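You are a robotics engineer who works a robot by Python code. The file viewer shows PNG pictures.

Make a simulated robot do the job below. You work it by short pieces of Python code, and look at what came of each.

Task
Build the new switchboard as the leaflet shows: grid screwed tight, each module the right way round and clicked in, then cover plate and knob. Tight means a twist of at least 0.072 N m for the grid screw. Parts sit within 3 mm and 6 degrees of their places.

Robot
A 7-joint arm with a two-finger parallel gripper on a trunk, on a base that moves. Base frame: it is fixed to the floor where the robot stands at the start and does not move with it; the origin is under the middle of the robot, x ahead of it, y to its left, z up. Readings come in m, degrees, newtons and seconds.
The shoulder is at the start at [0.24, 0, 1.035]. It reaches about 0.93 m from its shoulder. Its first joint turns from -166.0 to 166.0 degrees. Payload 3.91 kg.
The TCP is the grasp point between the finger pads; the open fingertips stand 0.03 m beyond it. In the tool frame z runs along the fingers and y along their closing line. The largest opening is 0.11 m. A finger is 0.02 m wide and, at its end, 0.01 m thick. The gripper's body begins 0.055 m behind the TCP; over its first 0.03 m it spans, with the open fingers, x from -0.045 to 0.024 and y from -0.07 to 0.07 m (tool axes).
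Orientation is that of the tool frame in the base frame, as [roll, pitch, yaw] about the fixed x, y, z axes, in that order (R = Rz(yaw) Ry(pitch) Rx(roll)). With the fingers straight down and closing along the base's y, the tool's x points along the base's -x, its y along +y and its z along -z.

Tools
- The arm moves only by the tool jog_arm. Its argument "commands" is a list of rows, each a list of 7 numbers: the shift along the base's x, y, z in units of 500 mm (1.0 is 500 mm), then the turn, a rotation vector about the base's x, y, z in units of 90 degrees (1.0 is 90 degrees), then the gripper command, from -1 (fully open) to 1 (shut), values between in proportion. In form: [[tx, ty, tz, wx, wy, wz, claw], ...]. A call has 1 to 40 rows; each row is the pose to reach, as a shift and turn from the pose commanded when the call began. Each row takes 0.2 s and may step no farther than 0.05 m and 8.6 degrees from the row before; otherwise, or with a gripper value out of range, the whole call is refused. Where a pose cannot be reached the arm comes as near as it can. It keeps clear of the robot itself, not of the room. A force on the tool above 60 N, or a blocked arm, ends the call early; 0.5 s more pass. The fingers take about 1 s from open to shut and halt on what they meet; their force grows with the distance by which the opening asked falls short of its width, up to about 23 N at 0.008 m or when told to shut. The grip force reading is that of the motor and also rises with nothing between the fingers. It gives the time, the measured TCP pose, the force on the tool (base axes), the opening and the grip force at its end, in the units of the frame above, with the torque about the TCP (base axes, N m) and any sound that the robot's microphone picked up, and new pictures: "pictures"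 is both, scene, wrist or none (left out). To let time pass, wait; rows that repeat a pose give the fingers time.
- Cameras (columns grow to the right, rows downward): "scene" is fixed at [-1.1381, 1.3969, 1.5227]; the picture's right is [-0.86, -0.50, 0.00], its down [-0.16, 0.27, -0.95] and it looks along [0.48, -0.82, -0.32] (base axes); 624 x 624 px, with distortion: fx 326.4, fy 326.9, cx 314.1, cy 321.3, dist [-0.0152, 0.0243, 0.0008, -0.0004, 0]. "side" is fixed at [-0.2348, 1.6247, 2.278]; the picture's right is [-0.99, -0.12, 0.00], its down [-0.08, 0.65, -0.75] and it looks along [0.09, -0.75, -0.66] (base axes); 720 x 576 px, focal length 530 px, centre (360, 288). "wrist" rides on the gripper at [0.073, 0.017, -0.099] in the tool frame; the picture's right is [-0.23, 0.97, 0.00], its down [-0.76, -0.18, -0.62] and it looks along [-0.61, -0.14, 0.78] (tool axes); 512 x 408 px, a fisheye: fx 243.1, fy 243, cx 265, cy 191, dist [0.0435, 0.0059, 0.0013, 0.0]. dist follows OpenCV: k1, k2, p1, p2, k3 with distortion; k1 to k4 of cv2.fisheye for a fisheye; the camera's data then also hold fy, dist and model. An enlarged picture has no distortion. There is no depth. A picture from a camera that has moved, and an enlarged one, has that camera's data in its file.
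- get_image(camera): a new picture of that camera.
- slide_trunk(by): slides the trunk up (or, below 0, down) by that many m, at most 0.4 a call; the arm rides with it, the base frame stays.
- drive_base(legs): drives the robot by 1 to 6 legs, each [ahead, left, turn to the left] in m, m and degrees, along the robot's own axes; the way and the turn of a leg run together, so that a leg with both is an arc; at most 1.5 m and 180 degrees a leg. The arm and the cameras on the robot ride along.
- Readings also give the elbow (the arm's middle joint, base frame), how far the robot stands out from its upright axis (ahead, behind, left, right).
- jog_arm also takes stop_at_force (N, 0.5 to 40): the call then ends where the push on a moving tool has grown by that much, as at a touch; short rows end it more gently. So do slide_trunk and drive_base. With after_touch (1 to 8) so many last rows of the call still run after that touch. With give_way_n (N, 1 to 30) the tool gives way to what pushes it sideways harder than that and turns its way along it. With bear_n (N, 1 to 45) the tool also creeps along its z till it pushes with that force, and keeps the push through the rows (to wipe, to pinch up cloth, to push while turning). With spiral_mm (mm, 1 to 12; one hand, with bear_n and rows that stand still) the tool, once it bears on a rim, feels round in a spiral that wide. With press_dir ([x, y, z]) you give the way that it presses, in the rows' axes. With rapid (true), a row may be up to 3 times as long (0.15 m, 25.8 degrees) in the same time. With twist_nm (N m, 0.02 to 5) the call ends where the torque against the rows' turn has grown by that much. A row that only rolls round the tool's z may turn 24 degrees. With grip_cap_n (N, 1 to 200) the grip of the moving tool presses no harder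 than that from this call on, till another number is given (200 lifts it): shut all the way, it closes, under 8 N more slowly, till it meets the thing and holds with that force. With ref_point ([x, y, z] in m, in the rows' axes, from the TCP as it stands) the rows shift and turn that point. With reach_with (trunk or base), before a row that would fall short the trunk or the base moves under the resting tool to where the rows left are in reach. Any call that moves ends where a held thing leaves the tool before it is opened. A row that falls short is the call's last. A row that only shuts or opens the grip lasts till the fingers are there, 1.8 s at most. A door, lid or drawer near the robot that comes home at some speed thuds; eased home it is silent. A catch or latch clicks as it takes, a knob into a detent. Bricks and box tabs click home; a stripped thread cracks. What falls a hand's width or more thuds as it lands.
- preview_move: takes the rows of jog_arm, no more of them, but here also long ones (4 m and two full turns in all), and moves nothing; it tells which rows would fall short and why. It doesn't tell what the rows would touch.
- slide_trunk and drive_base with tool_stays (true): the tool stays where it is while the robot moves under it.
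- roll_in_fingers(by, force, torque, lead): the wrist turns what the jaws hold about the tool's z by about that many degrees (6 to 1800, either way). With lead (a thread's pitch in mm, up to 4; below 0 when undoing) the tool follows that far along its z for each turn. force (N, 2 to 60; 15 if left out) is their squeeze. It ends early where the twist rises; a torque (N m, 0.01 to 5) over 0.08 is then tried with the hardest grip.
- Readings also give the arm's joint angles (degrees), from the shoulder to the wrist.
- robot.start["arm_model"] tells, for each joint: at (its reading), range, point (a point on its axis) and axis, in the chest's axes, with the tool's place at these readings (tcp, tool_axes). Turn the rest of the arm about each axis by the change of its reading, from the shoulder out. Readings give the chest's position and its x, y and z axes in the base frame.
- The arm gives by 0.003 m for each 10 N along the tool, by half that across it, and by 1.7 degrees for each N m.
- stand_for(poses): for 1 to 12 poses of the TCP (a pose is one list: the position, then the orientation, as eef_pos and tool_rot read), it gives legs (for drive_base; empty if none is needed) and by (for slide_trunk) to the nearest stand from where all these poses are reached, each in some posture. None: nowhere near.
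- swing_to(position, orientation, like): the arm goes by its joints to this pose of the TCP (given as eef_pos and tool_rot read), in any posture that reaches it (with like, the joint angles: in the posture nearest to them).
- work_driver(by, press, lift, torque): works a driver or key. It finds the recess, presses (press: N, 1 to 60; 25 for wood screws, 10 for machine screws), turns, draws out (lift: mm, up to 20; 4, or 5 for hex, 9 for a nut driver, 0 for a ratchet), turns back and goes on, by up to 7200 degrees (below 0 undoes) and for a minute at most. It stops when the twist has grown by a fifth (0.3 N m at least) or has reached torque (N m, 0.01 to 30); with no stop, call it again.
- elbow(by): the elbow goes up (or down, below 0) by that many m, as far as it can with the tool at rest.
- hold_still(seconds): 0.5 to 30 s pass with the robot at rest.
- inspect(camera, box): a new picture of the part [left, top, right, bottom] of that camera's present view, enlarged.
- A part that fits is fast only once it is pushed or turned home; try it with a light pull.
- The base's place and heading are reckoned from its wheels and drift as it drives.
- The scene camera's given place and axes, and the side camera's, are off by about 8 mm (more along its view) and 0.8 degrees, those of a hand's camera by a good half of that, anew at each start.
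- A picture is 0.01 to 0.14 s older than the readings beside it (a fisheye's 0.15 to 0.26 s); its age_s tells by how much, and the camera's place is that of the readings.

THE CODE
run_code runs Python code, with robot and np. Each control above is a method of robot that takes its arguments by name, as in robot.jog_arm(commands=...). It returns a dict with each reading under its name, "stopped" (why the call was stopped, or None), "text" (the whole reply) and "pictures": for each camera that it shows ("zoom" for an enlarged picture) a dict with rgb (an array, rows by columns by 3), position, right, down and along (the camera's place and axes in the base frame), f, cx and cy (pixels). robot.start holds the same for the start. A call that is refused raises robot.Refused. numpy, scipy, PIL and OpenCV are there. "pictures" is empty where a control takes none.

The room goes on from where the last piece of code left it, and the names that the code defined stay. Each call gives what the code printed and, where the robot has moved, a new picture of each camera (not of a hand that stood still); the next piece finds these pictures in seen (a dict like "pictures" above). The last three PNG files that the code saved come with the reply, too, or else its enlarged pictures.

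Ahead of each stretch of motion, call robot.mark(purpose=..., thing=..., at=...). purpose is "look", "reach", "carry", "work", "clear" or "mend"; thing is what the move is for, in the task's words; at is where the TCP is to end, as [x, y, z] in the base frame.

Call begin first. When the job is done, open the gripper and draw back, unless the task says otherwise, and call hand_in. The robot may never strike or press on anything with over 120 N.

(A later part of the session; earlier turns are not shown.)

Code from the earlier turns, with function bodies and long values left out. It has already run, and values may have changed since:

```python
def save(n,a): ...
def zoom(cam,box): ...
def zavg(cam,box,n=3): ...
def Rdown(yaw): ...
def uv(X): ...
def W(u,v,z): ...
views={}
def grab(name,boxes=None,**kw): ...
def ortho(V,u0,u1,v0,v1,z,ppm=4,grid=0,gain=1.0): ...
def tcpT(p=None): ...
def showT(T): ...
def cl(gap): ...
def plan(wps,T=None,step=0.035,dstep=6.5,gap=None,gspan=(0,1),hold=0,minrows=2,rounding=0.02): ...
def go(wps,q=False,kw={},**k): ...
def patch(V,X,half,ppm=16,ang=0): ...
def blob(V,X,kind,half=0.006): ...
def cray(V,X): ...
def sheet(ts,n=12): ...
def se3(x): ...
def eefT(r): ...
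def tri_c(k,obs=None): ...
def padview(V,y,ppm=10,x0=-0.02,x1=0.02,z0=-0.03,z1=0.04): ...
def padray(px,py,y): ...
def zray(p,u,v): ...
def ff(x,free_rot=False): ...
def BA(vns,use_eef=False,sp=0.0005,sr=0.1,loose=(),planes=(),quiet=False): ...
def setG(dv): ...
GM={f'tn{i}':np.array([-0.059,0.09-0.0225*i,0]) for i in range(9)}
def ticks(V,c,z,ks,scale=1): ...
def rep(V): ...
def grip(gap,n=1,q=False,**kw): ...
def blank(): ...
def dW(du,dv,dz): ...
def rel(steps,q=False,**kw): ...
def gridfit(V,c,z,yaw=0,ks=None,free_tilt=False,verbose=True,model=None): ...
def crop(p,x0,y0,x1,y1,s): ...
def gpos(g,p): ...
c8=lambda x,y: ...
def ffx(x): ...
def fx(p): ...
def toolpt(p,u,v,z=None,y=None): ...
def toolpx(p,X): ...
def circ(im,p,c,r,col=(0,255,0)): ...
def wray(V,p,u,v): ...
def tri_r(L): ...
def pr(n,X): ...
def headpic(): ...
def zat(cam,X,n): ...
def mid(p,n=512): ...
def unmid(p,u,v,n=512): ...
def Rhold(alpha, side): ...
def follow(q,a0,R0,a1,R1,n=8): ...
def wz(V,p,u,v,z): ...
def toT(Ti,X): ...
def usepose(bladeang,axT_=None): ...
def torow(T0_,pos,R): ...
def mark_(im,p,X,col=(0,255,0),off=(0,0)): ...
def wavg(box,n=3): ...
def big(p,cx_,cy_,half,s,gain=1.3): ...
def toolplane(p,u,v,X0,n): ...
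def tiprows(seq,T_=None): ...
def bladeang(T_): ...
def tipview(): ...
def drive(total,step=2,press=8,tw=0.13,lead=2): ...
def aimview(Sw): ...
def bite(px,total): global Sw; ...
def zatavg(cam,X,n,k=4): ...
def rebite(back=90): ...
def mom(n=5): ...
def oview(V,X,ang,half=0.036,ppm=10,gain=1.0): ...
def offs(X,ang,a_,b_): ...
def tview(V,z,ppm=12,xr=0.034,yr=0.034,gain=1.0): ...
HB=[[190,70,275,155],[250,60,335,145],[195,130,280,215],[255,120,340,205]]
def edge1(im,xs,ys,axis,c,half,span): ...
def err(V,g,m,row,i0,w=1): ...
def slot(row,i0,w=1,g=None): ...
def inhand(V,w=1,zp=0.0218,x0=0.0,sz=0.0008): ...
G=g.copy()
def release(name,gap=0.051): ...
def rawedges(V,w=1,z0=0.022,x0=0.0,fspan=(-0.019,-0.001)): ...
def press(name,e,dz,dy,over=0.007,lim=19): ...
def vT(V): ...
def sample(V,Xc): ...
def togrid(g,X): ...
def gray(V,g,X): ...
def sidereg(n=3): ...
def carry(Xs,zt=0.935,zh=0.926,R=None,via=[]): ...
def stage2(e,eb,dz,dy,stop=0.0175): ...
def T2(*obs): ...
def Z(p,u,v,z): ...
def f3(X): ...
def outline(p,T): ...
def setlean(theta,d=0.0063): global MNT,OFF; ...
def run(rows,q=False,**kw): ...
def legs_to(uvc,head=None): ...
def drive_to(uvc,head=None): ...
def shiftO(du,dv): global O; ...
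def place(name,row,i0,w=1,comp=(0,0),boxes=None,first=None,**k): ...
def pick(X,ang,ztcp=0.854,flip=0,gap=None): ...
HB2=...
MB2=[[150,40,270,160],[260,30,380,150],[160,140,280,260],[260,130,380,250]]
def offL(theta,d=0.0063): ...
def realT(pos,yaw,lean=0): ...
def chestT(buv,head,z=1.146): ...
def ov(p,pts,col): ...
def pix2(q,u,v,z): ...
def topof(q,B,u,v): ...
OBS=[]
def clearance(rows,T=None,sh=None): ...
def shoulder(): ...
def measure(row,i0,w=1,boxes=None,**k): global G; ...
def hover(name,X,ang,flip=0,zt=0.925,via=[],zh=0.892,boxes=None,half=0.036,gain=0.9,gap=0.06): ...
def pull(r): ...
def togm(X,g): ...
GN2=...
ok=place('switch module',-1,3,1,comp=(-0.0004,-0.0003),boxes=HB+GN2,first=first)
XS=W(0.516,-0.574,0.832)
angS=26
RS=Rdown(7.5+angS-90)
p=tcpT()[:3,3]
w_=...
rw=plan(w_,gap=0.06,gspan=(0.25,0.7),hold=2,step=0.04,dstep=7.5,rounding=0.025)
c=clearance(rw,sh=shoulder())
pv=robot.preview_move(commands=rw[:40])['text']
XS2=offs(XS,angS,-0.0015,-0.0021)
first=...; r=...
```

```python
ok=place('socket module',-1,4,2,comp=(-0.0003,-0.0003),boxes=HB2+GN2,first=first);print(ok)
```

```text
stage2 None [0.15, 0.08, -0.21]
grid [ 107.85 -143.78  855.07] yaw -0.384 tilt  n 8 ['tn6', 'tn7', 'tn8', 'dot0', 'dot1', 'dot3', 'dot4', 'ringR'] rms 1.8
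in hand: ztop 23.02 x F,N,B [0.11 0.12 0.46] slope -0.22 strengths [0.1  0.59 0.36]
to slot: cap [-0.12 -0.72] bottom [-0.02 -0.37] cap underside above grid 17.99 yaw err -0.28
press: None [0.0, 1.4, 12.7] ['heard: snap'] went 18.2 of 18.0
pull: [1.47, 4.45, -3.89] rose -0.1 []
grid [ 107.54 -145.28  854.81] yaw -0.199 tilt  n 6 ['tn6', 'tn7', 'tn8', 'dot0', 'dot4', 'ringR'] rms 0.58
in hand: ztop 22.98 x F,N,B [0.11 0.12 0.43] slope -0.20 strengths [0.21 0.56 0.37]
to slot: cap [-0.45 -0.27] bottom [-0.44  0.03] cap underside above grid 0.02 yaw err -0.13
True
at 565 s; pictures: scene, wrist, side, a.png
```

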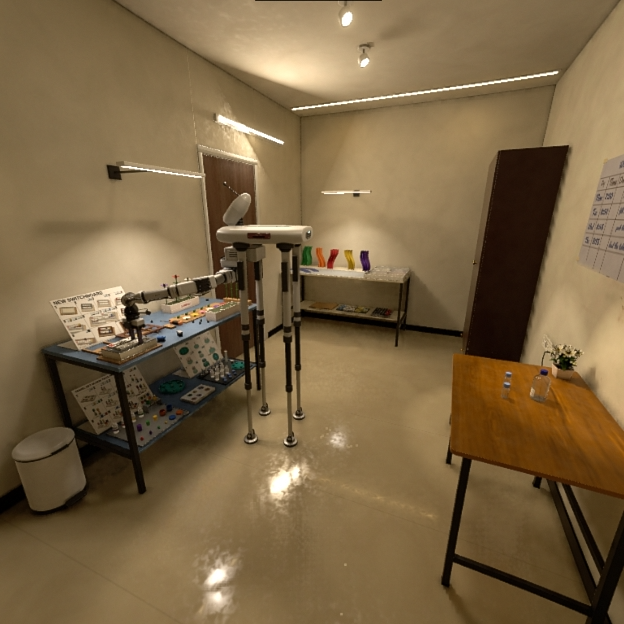

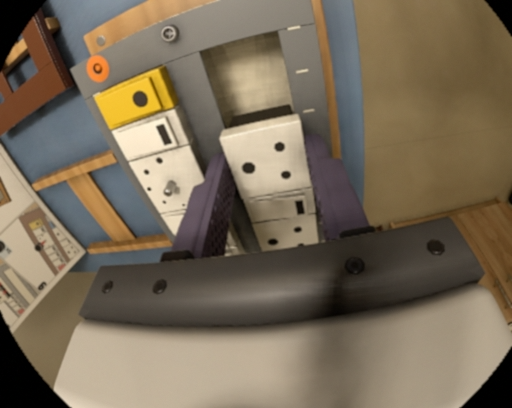

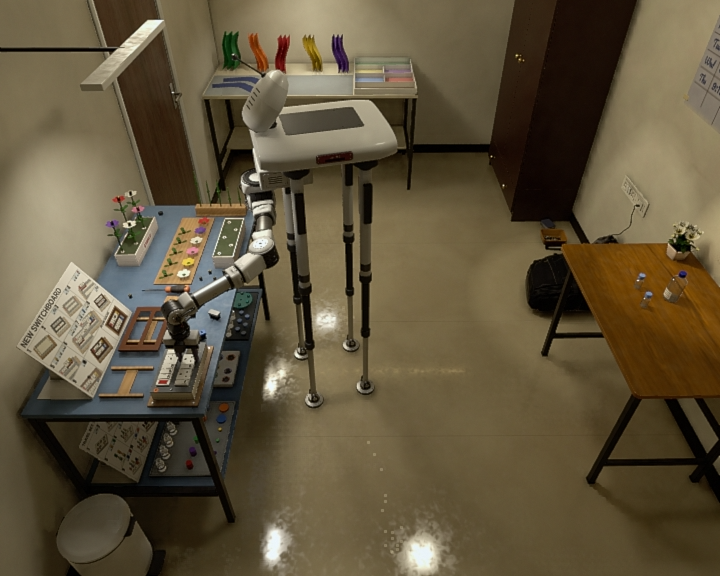

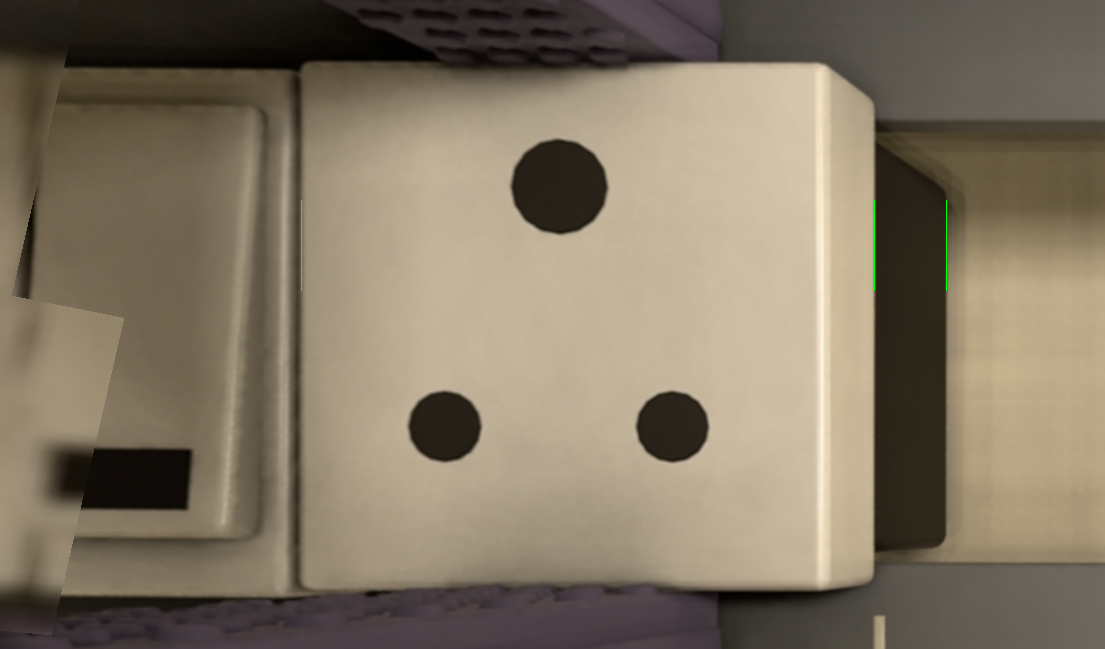

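```python
pz=zavg('side',[85,295,135,335],8);save('a.png',pz['rgb'])
pz=zavg('side',[60,325,120,373],8);save('b.png',pz['rgb'])
pz=zoom('wrist',[0,170,100,290]);save('c.png',pz['rgb'])
```

```text
at 565 s; pictures: a.png, b.png, c.png
```

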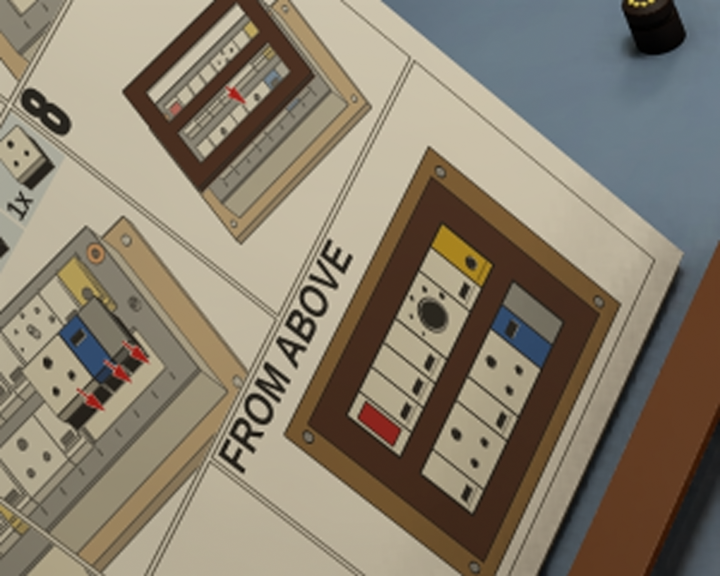

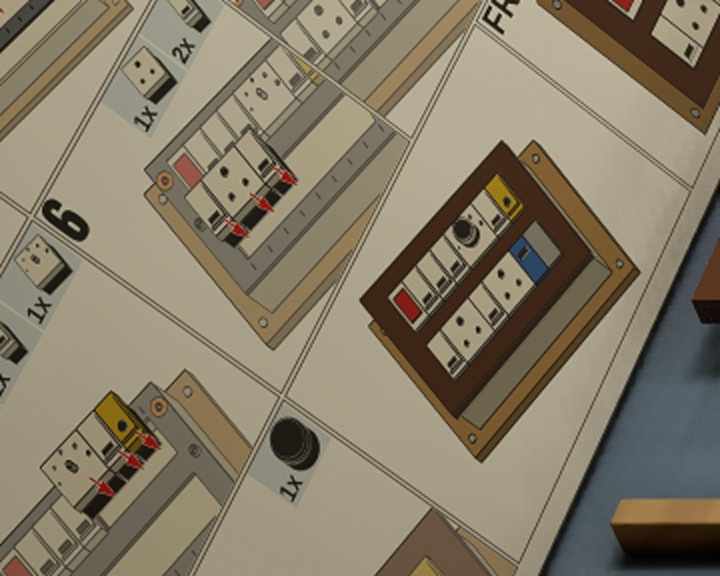

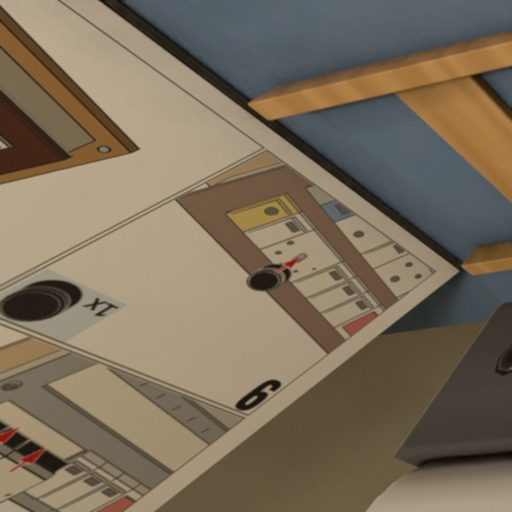

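```python
release('socket module')
XU=W(0.081,-0.326,0.832)
V=hover('USB module',XU,29.5,zt=0.925,gain=1.3,gap=0.058)
```

```text
time_s:568.8 | eef_pos:[0.5407, 0.3187, 0.8954] | tool_rot:[-179.9, -0.2, -53.2] | force:[-0.1, -0.5, -0.6] | moment:[0.0, -0.02, 0.01] | finger_gap:0.0584 | gripper_force:0.1 | joint angles:[-101.5, 96.2, 101.3, 106.2, 86.9, 77.4, 71.5]
    None ['mean force: [0.1, 0.41, -0.28]', "joints allow a turn about the tool's z of: [100.0, -240.0]"]
   cam-TCP uv [ 0.0794 -0.3253] z 0.8952 xyz [0.539  0.3185 0.8952] rpy [-179.99   -0.18  -53.18]  miss mm [-1.71  0.44  3.16]
at 569 s; pictures: scene, wrist, side, a.png
```

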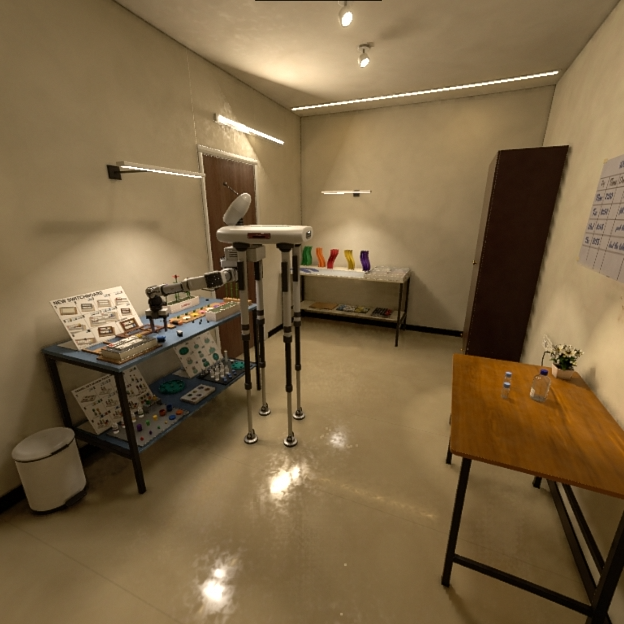

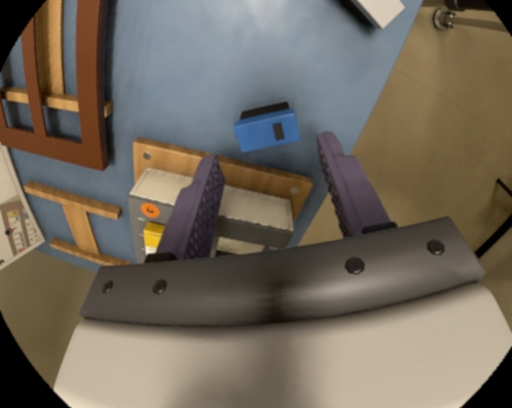

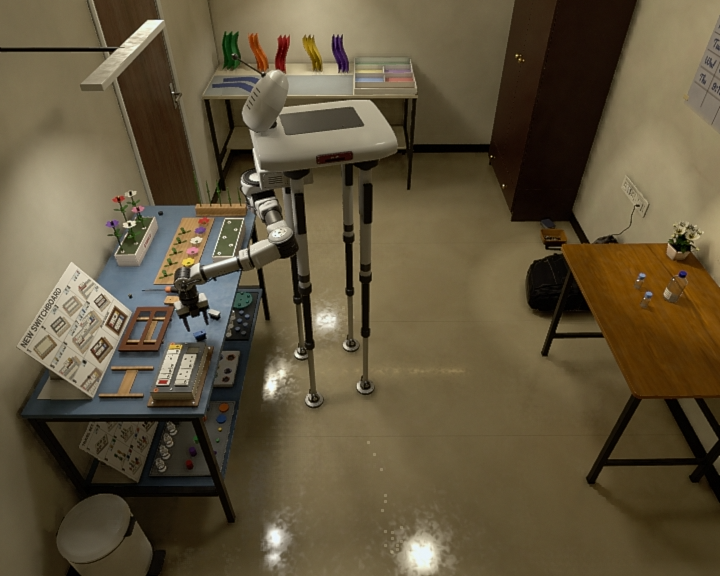

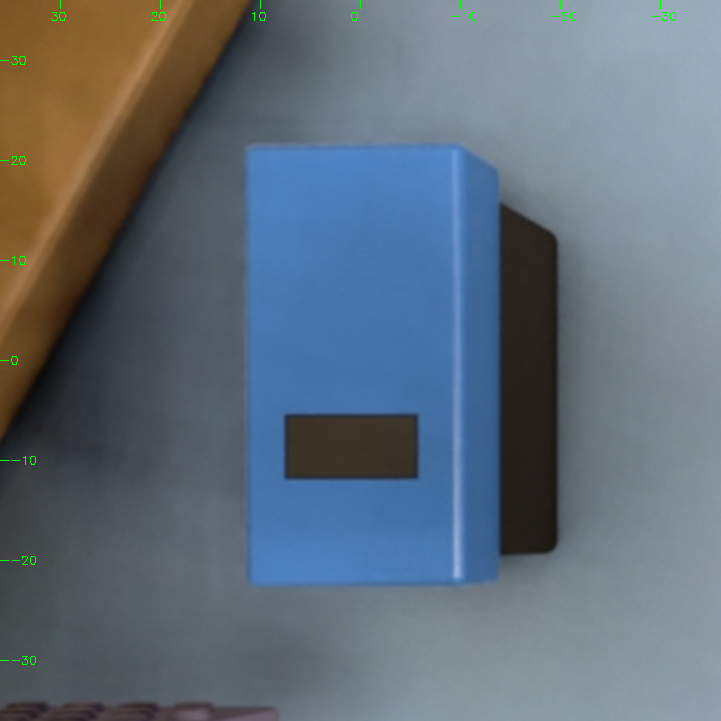

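```python
XU2=offs(XU,29.5,-0.0005,0.0004)
r=pick(XU2,29.6)
if 0.041<r['finger_gap']<0.046:
    S=slot(-1,6);robot.mark(purpose='carry',thing='USB module',at=[S[0],S[1],0.888])
    p=tcpT()[:3,3];Rf=Rdown(7.5-0.35+90);su=uv(S)
    w_=[(np.r_[p[:2],0.895],None),(W(0.08,-0.315,0.935),Rdown(-20)),(W(su[0],su[1]-0.012,0.94),Rdown(90)),(W(su[0],su[1],0.926),Rf)]
    rw=plan(w_,step=0.035,dstep=7.8,rounding=0.025,hold=2);pv=robot.preview_move(commands=rw[:40])['text'];print(len(rw),pv)
    if 'every row' in pv:
        r=run(rw)
        GF=[[150,0,250,100],[160,80,260,180],[290,0,390,100],[310,80,410,180],[340,140,440,240],[230,0,330,80]]
        first=measure(-1,6,1,HB+GF);save('a.png',first[0]['vis'])
```

```text
gap 0.0436 23.2 [0.6, -0.2, 0.9] uv [ 0.0821 -0.3263] z 0.8521 xyz [0.5419 0.3179 0.8521] rpy [-179.94   -0.26  -53.29]
25 every row is in reach
time_s:576.3 | eef_pos:[0.5187, 0.441, 0.9272] | tool_rot:[-179.7, 0.4, 97.4] | force:[-0.2, 0.4, -0.2] | moment:[0.01, -0.02, -0.01] | finger_gap:0.0436 | gripper_force:22.9 | joint angles:[-93.1, 100.8, 105.5, 79.3, 76.0, 77.4, -58.5]
    None ['mean force: [-0.42, 0.33, -0.71]', "joints allow a turn about the tool's z of: [230.0, -110.0]"]
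grid [ 107.78 -144.77  855.02] yaw -0.169 tilt  n 9 ['tn2', 'tn3', 'tn4', 'tn6', 'dot0', 'dot1', 'dot2', 'dot3', 'dot4'] rms 1.91
in hand: ztop 20.94 x F,N,B [-0.37 -0.33 -0.28] slope 0.06 strengths [0.1  0.46 0.78]
to slot: cap [0.91 1.82] bottom [0.99 1.91] cap underside above grid 40.86 yaw err -0.41
at 576 s; pictures: scene, wrist, side, a.png
```

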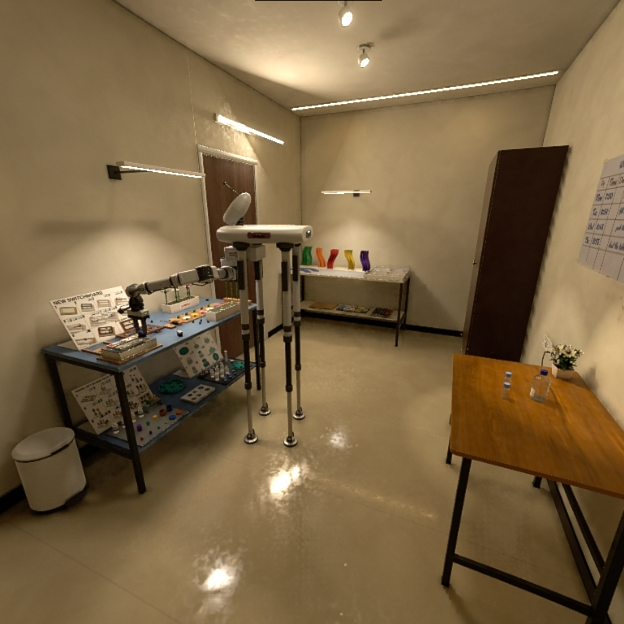

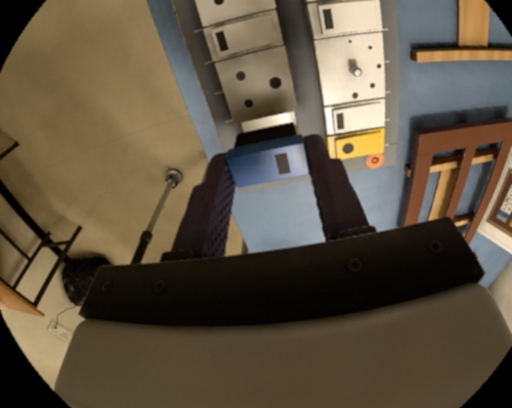

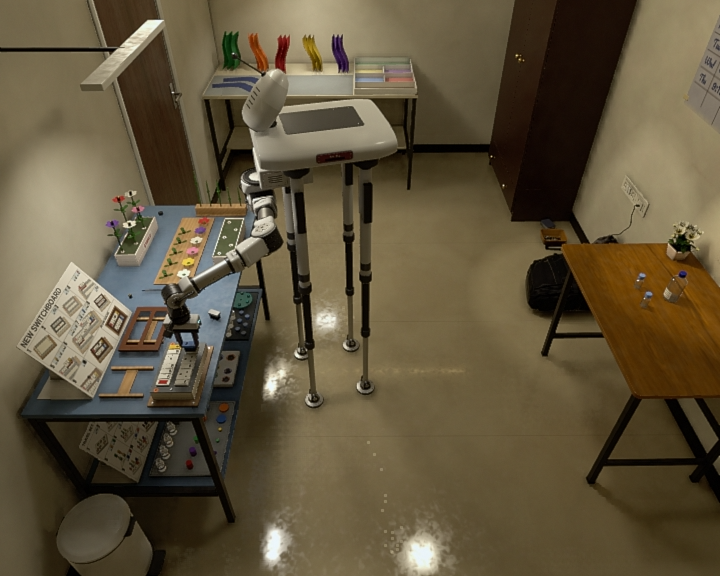

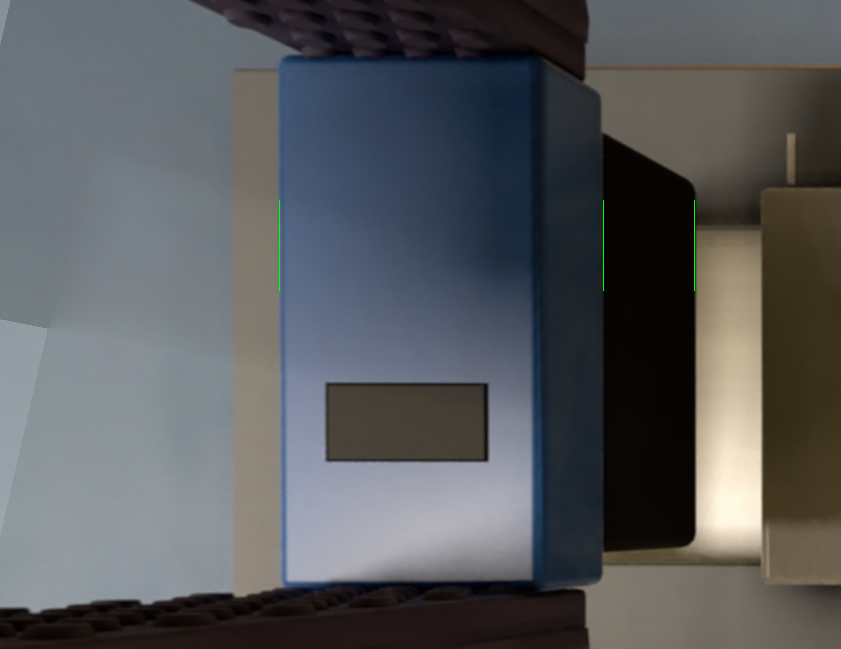

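```python
ok=place('USB module',-1,6,1,comp=(-0.0003,-0.0004),boxes=HB+GF,first=first);print(ok)
```

```text
stage2 None [0.24, -0.28, 0.06]
grid [ 107.48 -143.9   855.93] yaw -0.448 tilt  n 9 ['tn2', 'tn3', 'tn5', 'tn6', 'dot0', 'dot1', 'dot2', 'dot3', 'dot4'] rms 1.28
in hand: ztop 20.62 x F,N,B [-0.28 -0.18  0.94] slope 0.03 strengths [0.1  0.4  0.03]
to slot: cap [-0.59 -0.16] bottom [-0.56 -1.2 ] cap underside above grid 16.25 yaw err -0.59
press: None [-0.3, -3.1, 12.4] ['heard: snap'] went 17.0 of 16.2
pull: [0.62, 0.13, -4.59] rose 0.0 []
grid [ 109.32 -144.51  854.76] yaw -0.284 tilt  n 6 ['tn8', 'dot0', 'dot1', 'dot2', 'dot3', 'dot4'] rms 0.47
in hand: ztop 19.78 x F,N,B [0.58 0.94 1.2 ] slope 6.38 strengths [0.02 0.   0.01]
to slot: cap [ 0.61 -1.38] bottom [ 0.59 -1.71] cap underside above grid 1.34 yaw err -6.3
True
at 582 s; pictures: scene, wrist, side, a.png
```

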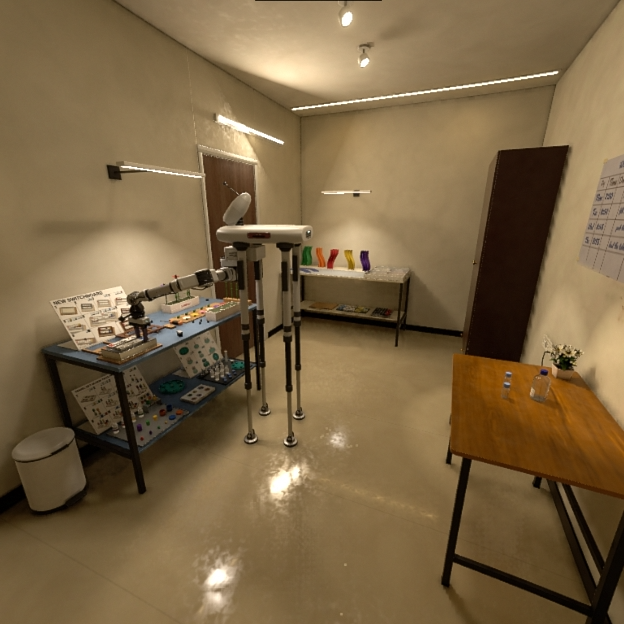

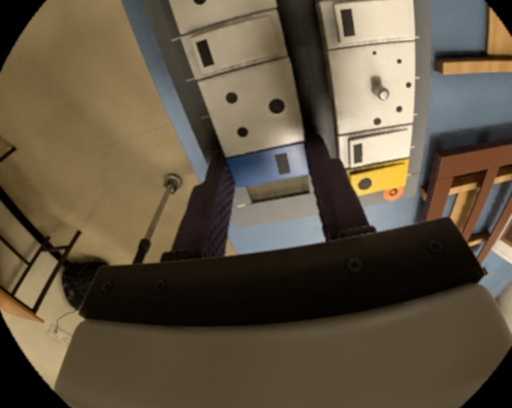

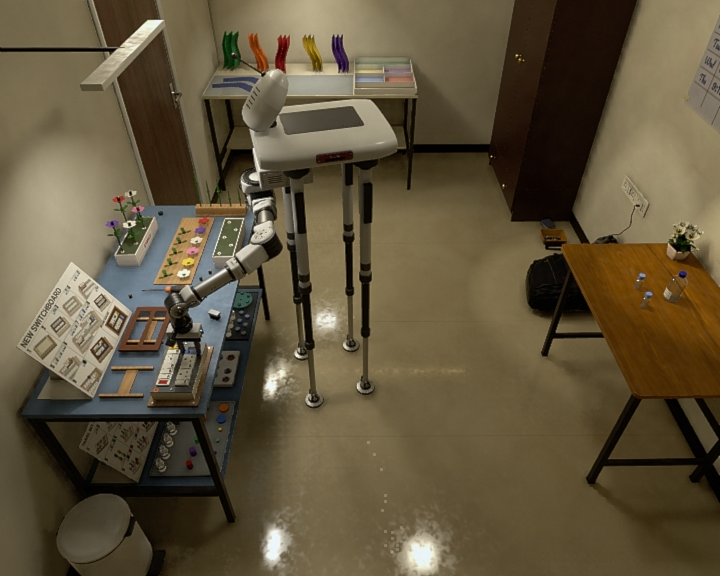

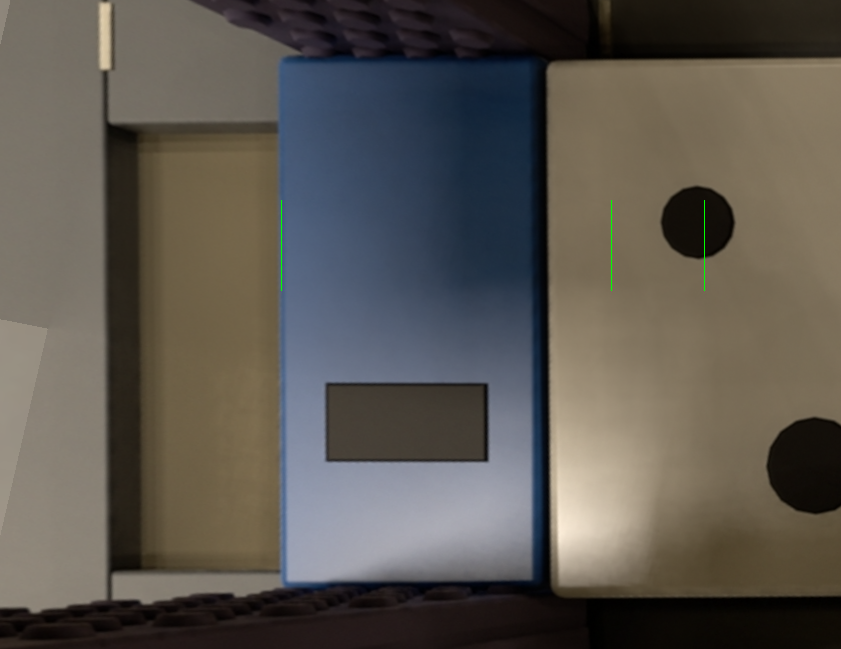

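```python
release('USB module')
XK=W(0.051,-0.435,0.832)
V=hover('blank module',XK,155,zt=0.925,gain=1.0,gap=0.058)
```

```text
time_s:585.7 | eef_pos:[0.5243, 0.2053, 0.8953] | tool_rot:[-179.9, 0.2, 72.4] | force:[0.4, 1.6, -1.0] | moment:[-0.02, 0.02, -0.03] | finger_gap:0.0582 | gripper_force:0.0 | joint angles:[-107.0, 105.5, 106.2, 128.2, 87.2, 68.0, -68.9]
    None ['mean force: [0.18, 0.22, -0.27]', "joints allow a turn about the tool's z of: [240.0, -100.0]"]
   cam-TCP uv [ 0.0499 -0.4352] z 0.8943 xyz [0.5242 0.2058 0.8943] rpy [-179.91    0.2    72.46]  miss mm [-1.06 -0.33  2.28]
at 586 s; pictures: scene, wrist, side, a.png
```

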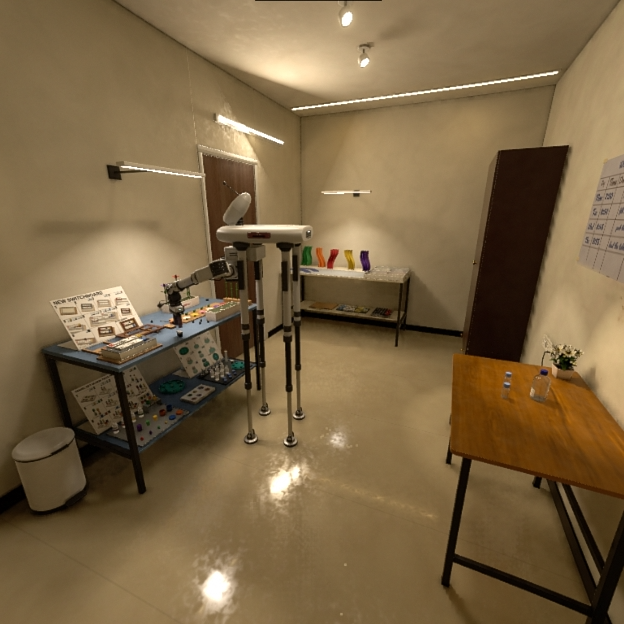

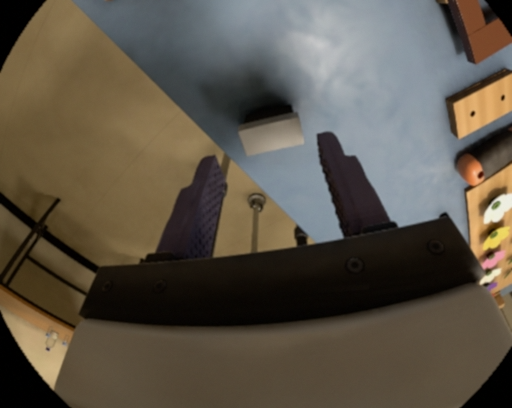

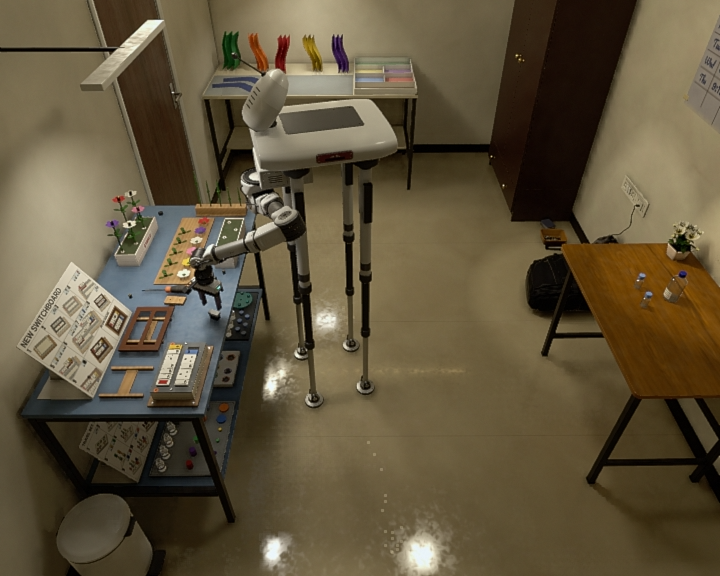

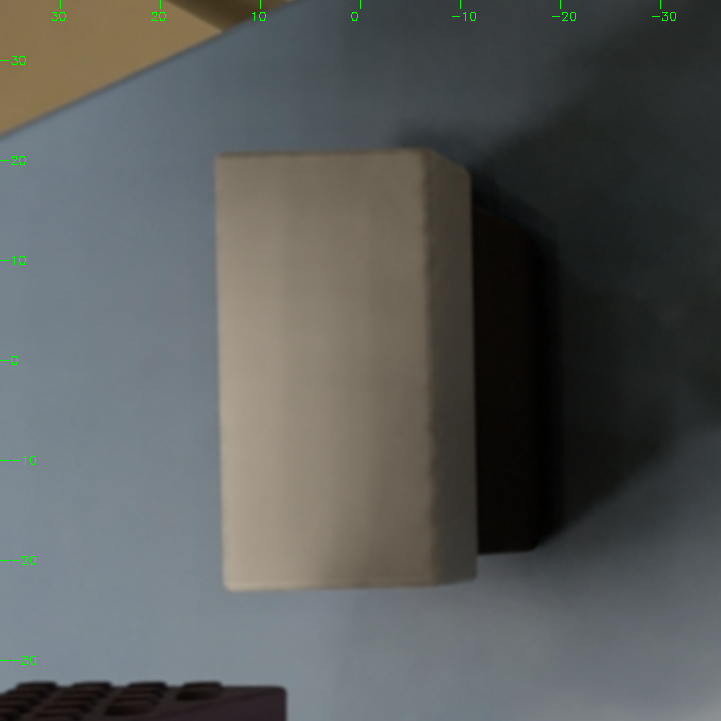

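```python
XK2=offs(XK,155,-0.00095,0.0032)
r=pick(XK2,156.05)
if 0.041<r['finger_gap']<0.046:
    S=slot(-1,7);robot.mark(purpose='carry',thing='blank module',at=[S[0],S[1],0.888])
    r=carry(S,R=Rf,zt=0.938)
    first=measure(-1,7,1,HB+GF);save('a.png',first[0]['vis'])
```

```text
gap 0.0435 22.9 [0.3, 0.1, 0.1] uv [ 0.0499 -0.4391] z 0.8532 xyz [0.5247 0.2019 0.8532] rpy [ 1.7979e+02 -1.0000e-01  7.3090e+01]
grid [ 109.55 -144.2   855.27] yaw -0.392 tilt  n 9 ['tn3', 'tn4', 'tn6', 'tn7', 'dot0', 'dot1', 'dot2', 'dot3', 'dot4'] rms 2.25
in hand: ztop 21.96 x F,N,B [0.83 0.82 0.93] slope 0.39 strengths [0.05 0.52 0.72]
to slot: cap [-1.33 -1.38] bottom [-1.22 -1.64] cap underside above grid 39.22 yaw err -0.75
at 591 s; pictures: scene, wrist, side, a.png
```

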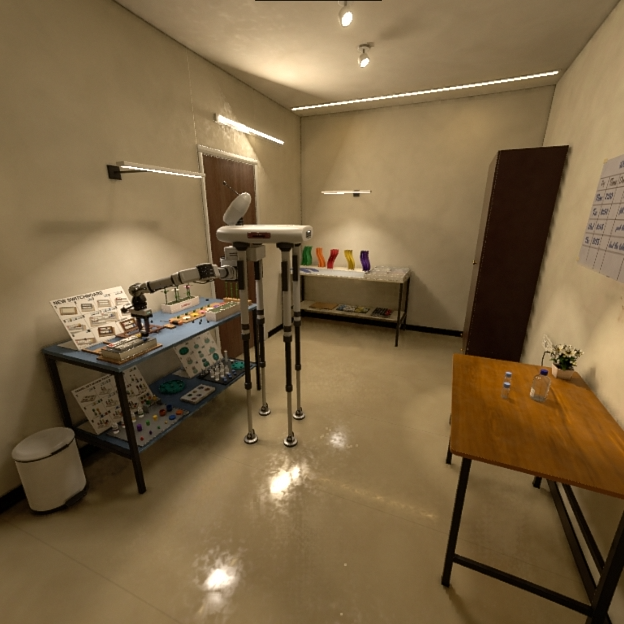

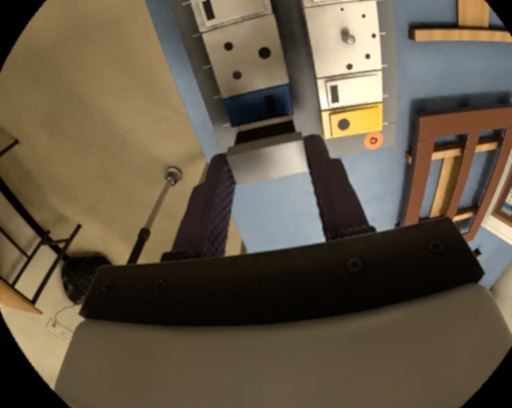

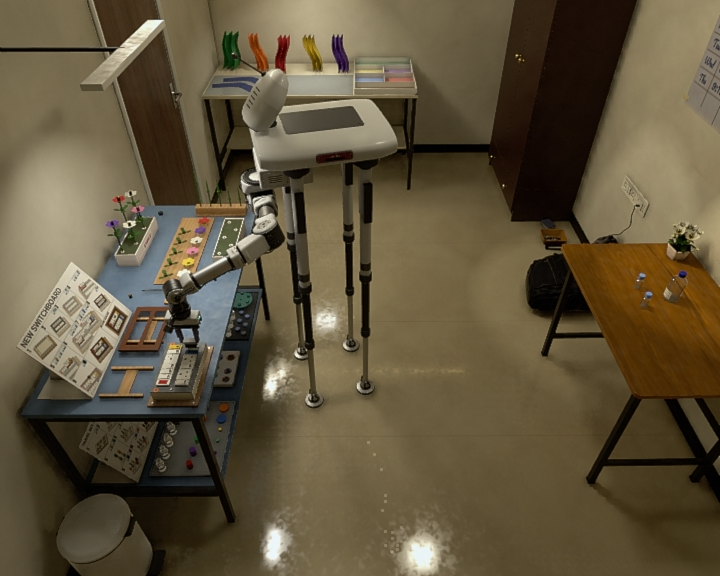

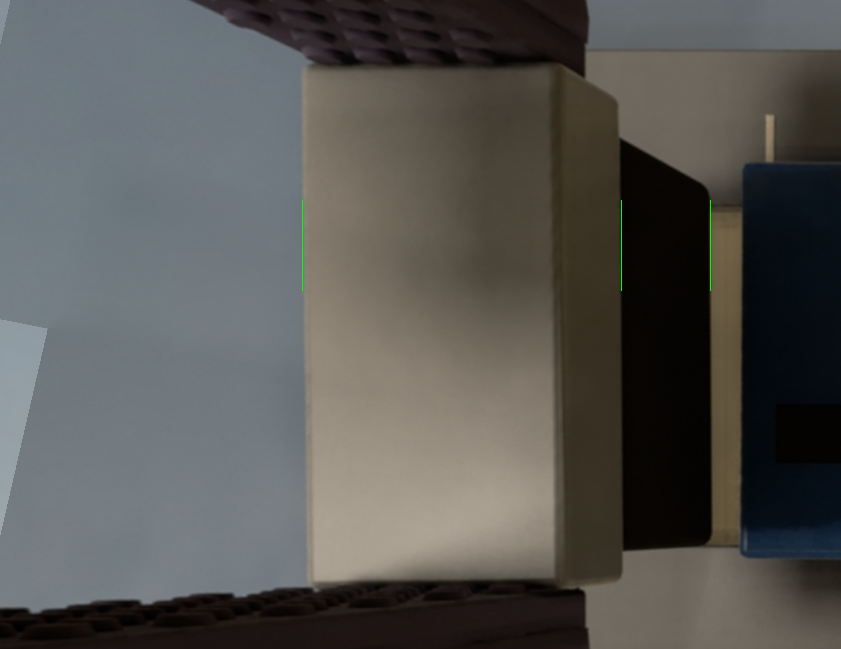

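```python
V=views['h'];m=first[0]
for ks in ([k for k in GM if k.startswith('dot')],[k for k in GM if k.startswith('tn')]):
    g=gridfit(V,G[:2],G[2],G[3],ks=ks);err(V,g,m,-1,7)
save('a.png',ortho(V,0.03,0.185,-0.265,-0.13,G[2],6,0.01,gain=1.2))
```

```text
grid [ 109.82 -144.22  854.64] yaw -0.472 tilt  n 5 ['dot0', 'dot1', 'dot2', 'dot3', 'dot4'] rms 0.21
to slot: cap [-1.17 -1.35] bottom [-1.05 -1.61] cap underside above grid 39.85 yaw err -0.83
grid [ 109.33 -143.91  855.33] yaw -0.189 tilt  n 4 ['tn3', 'tn4', 'tn6', 'tn7'] rms 2.0
to slot: cap [-1.27 -1.2 ] bottom [-1.15 -1.46] cap underside above grid 39.17 yaw err -0.55
at 591 s; pictures: a.png
```

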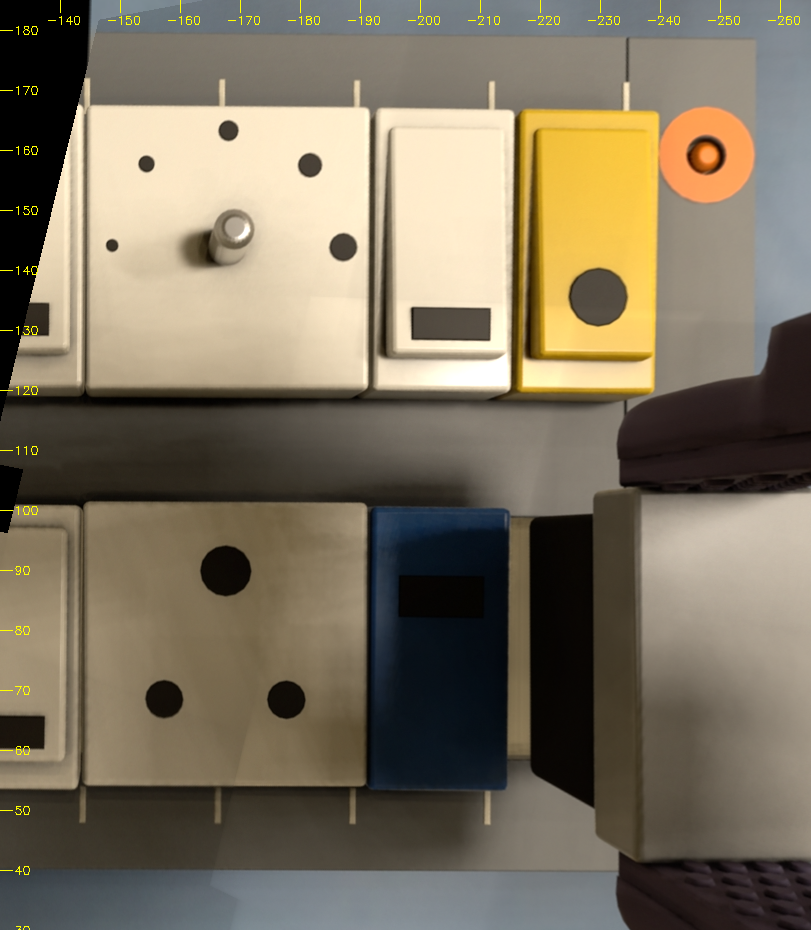

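```python
ok=place('blank module',-1,7,1,comp=(0.0,-0.0003),boxes=HB+GF,first=first);print(ok)
```

```text
stage2 None [-0.01, 0.02, -0.66]
grid [ 109.32 -143.79  855.37] yaw -0.491 tilt  n 9 ['tn4', 'tn5', 'tn6', 'tn7', 'dot0', 'dot1', 'dot2', 'dot3', 'dot4'] rms 1.29
in hand: ztop 22.00 x F,N,B [0.8  0.79 1.97] slope 0.42 strengths [0.06 0.41 0.02]
to slot: cap [0.1  0.45] bottom [ 0.22 -0.86] cap underside above grid 17.48 yaw err -0.26
press: None [0.0, 0.5, 14.7] ['heard: snap'] went 17.2 of 17.5
pull: [2.01, 2.57, -6.26] rose -0.0 []
grid [ 109.16 -143.97  854.82] yaw -0.388 tilt  n 6 ['tn6', 'dot0', 'dot1', 'dot2', 'dot3', 'dot4'] rms 2.09
in hand: ztop 21.24 x F,N,B [1.34 1.57 0.21] slope -1.55 strengths [0.08 0.01 0.01]
to slot: cap [-0.64 -0.85] bottom [-0.61  0.26] cap underside above grid 1.59 yaw err 1.8
True
at 597 s; pictures: scene, wrist, side, a.png
```

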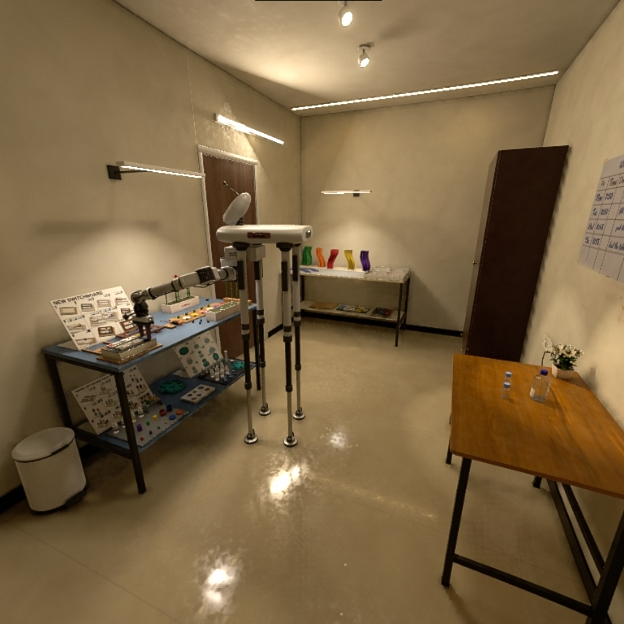

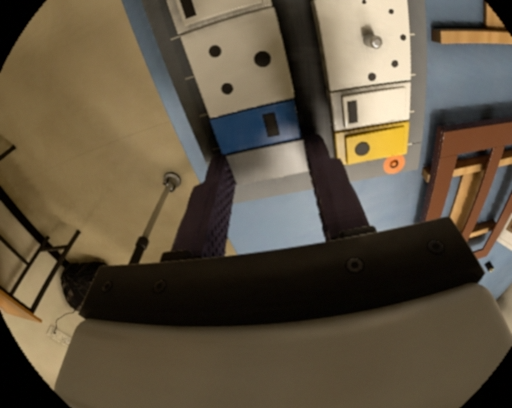

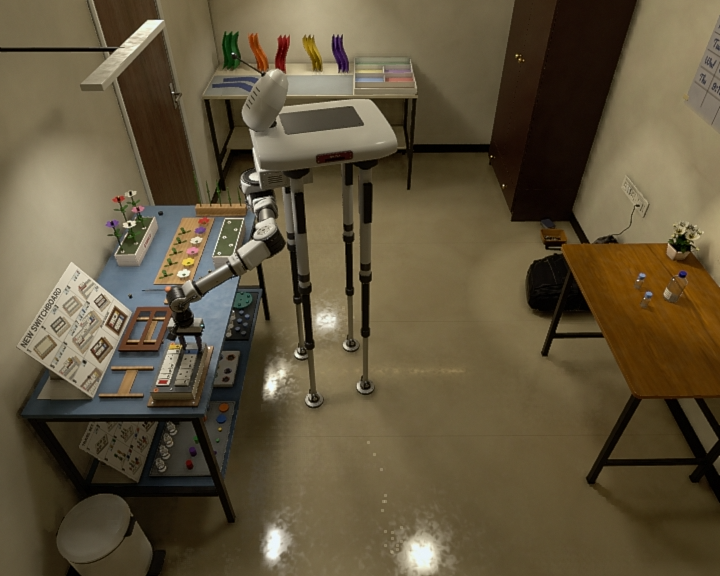

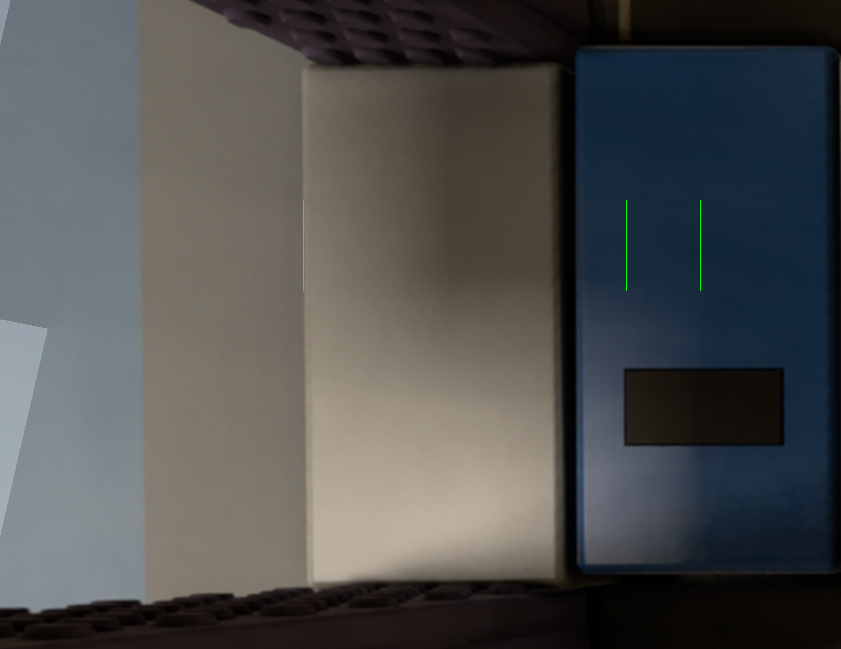

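```python
release('blank module')
XC=W(0.292,-0.3665-0.013,0.826);p=tcpT()[:3,3]
robot.mark(purpose='reach',thing='cover plate',at=[XC[0],XC[1],0.852])
wps=[(np.r_[p[:2],0.922],None),(np.r_[XC[:2]+(p[:2]-XC[:2])*0.15,0.925],Rdown(97.5)),(np.r_[XC[:2],0.89],None)]
r=go(wps,gap=0.036,gspan=(0.3,0.8),hold=2,step=0.04,dstep=7.5,rounding=0.02)
CB=[[x,y,x+110,y+110] for y in (0,95,190) for x in (80,175,270,365)]
VC=grab('c',boxes=CB);save('a.png',ortho(VC,0.205,0.38,-0.50,-0.28,0.826,5,0.01,gain=1.5))
pz=zavg('side',[135,335,225,407],6);save('b.png',pz['rgb'])
```

```text
time_s:600.4 | eef_pos:[0.7563, 0.2918, 0.8912] | tool_rot:[-179.9, 0.1, 97.5] | force:[0.1, 0.1, 0.5] | moment:[0.03, 0.0, -0.02] | finger_gap:0.0359 | gripper_force:0.0 | joint angles:[-68.0, 100.2, 109.0, 86.3, 77.9, 72.3, -90.2]
    None ['mean force: [0.37, -0.35, -0.16]', "joints allow a turn about the tool's z of: [260.0, -100.0]"]
   cam-TCP uv [ 0.2906 -0.3805] z 0.8910 xyz [0.7557 0.2914 0.891 ] rpy [-1.7978e+02  1.4000e-01  9.7540e+01]  miss mm [-1.22 -1.19  1.04]
at 600 s; pictures: scene, wrist, side, a.png, b.png
```

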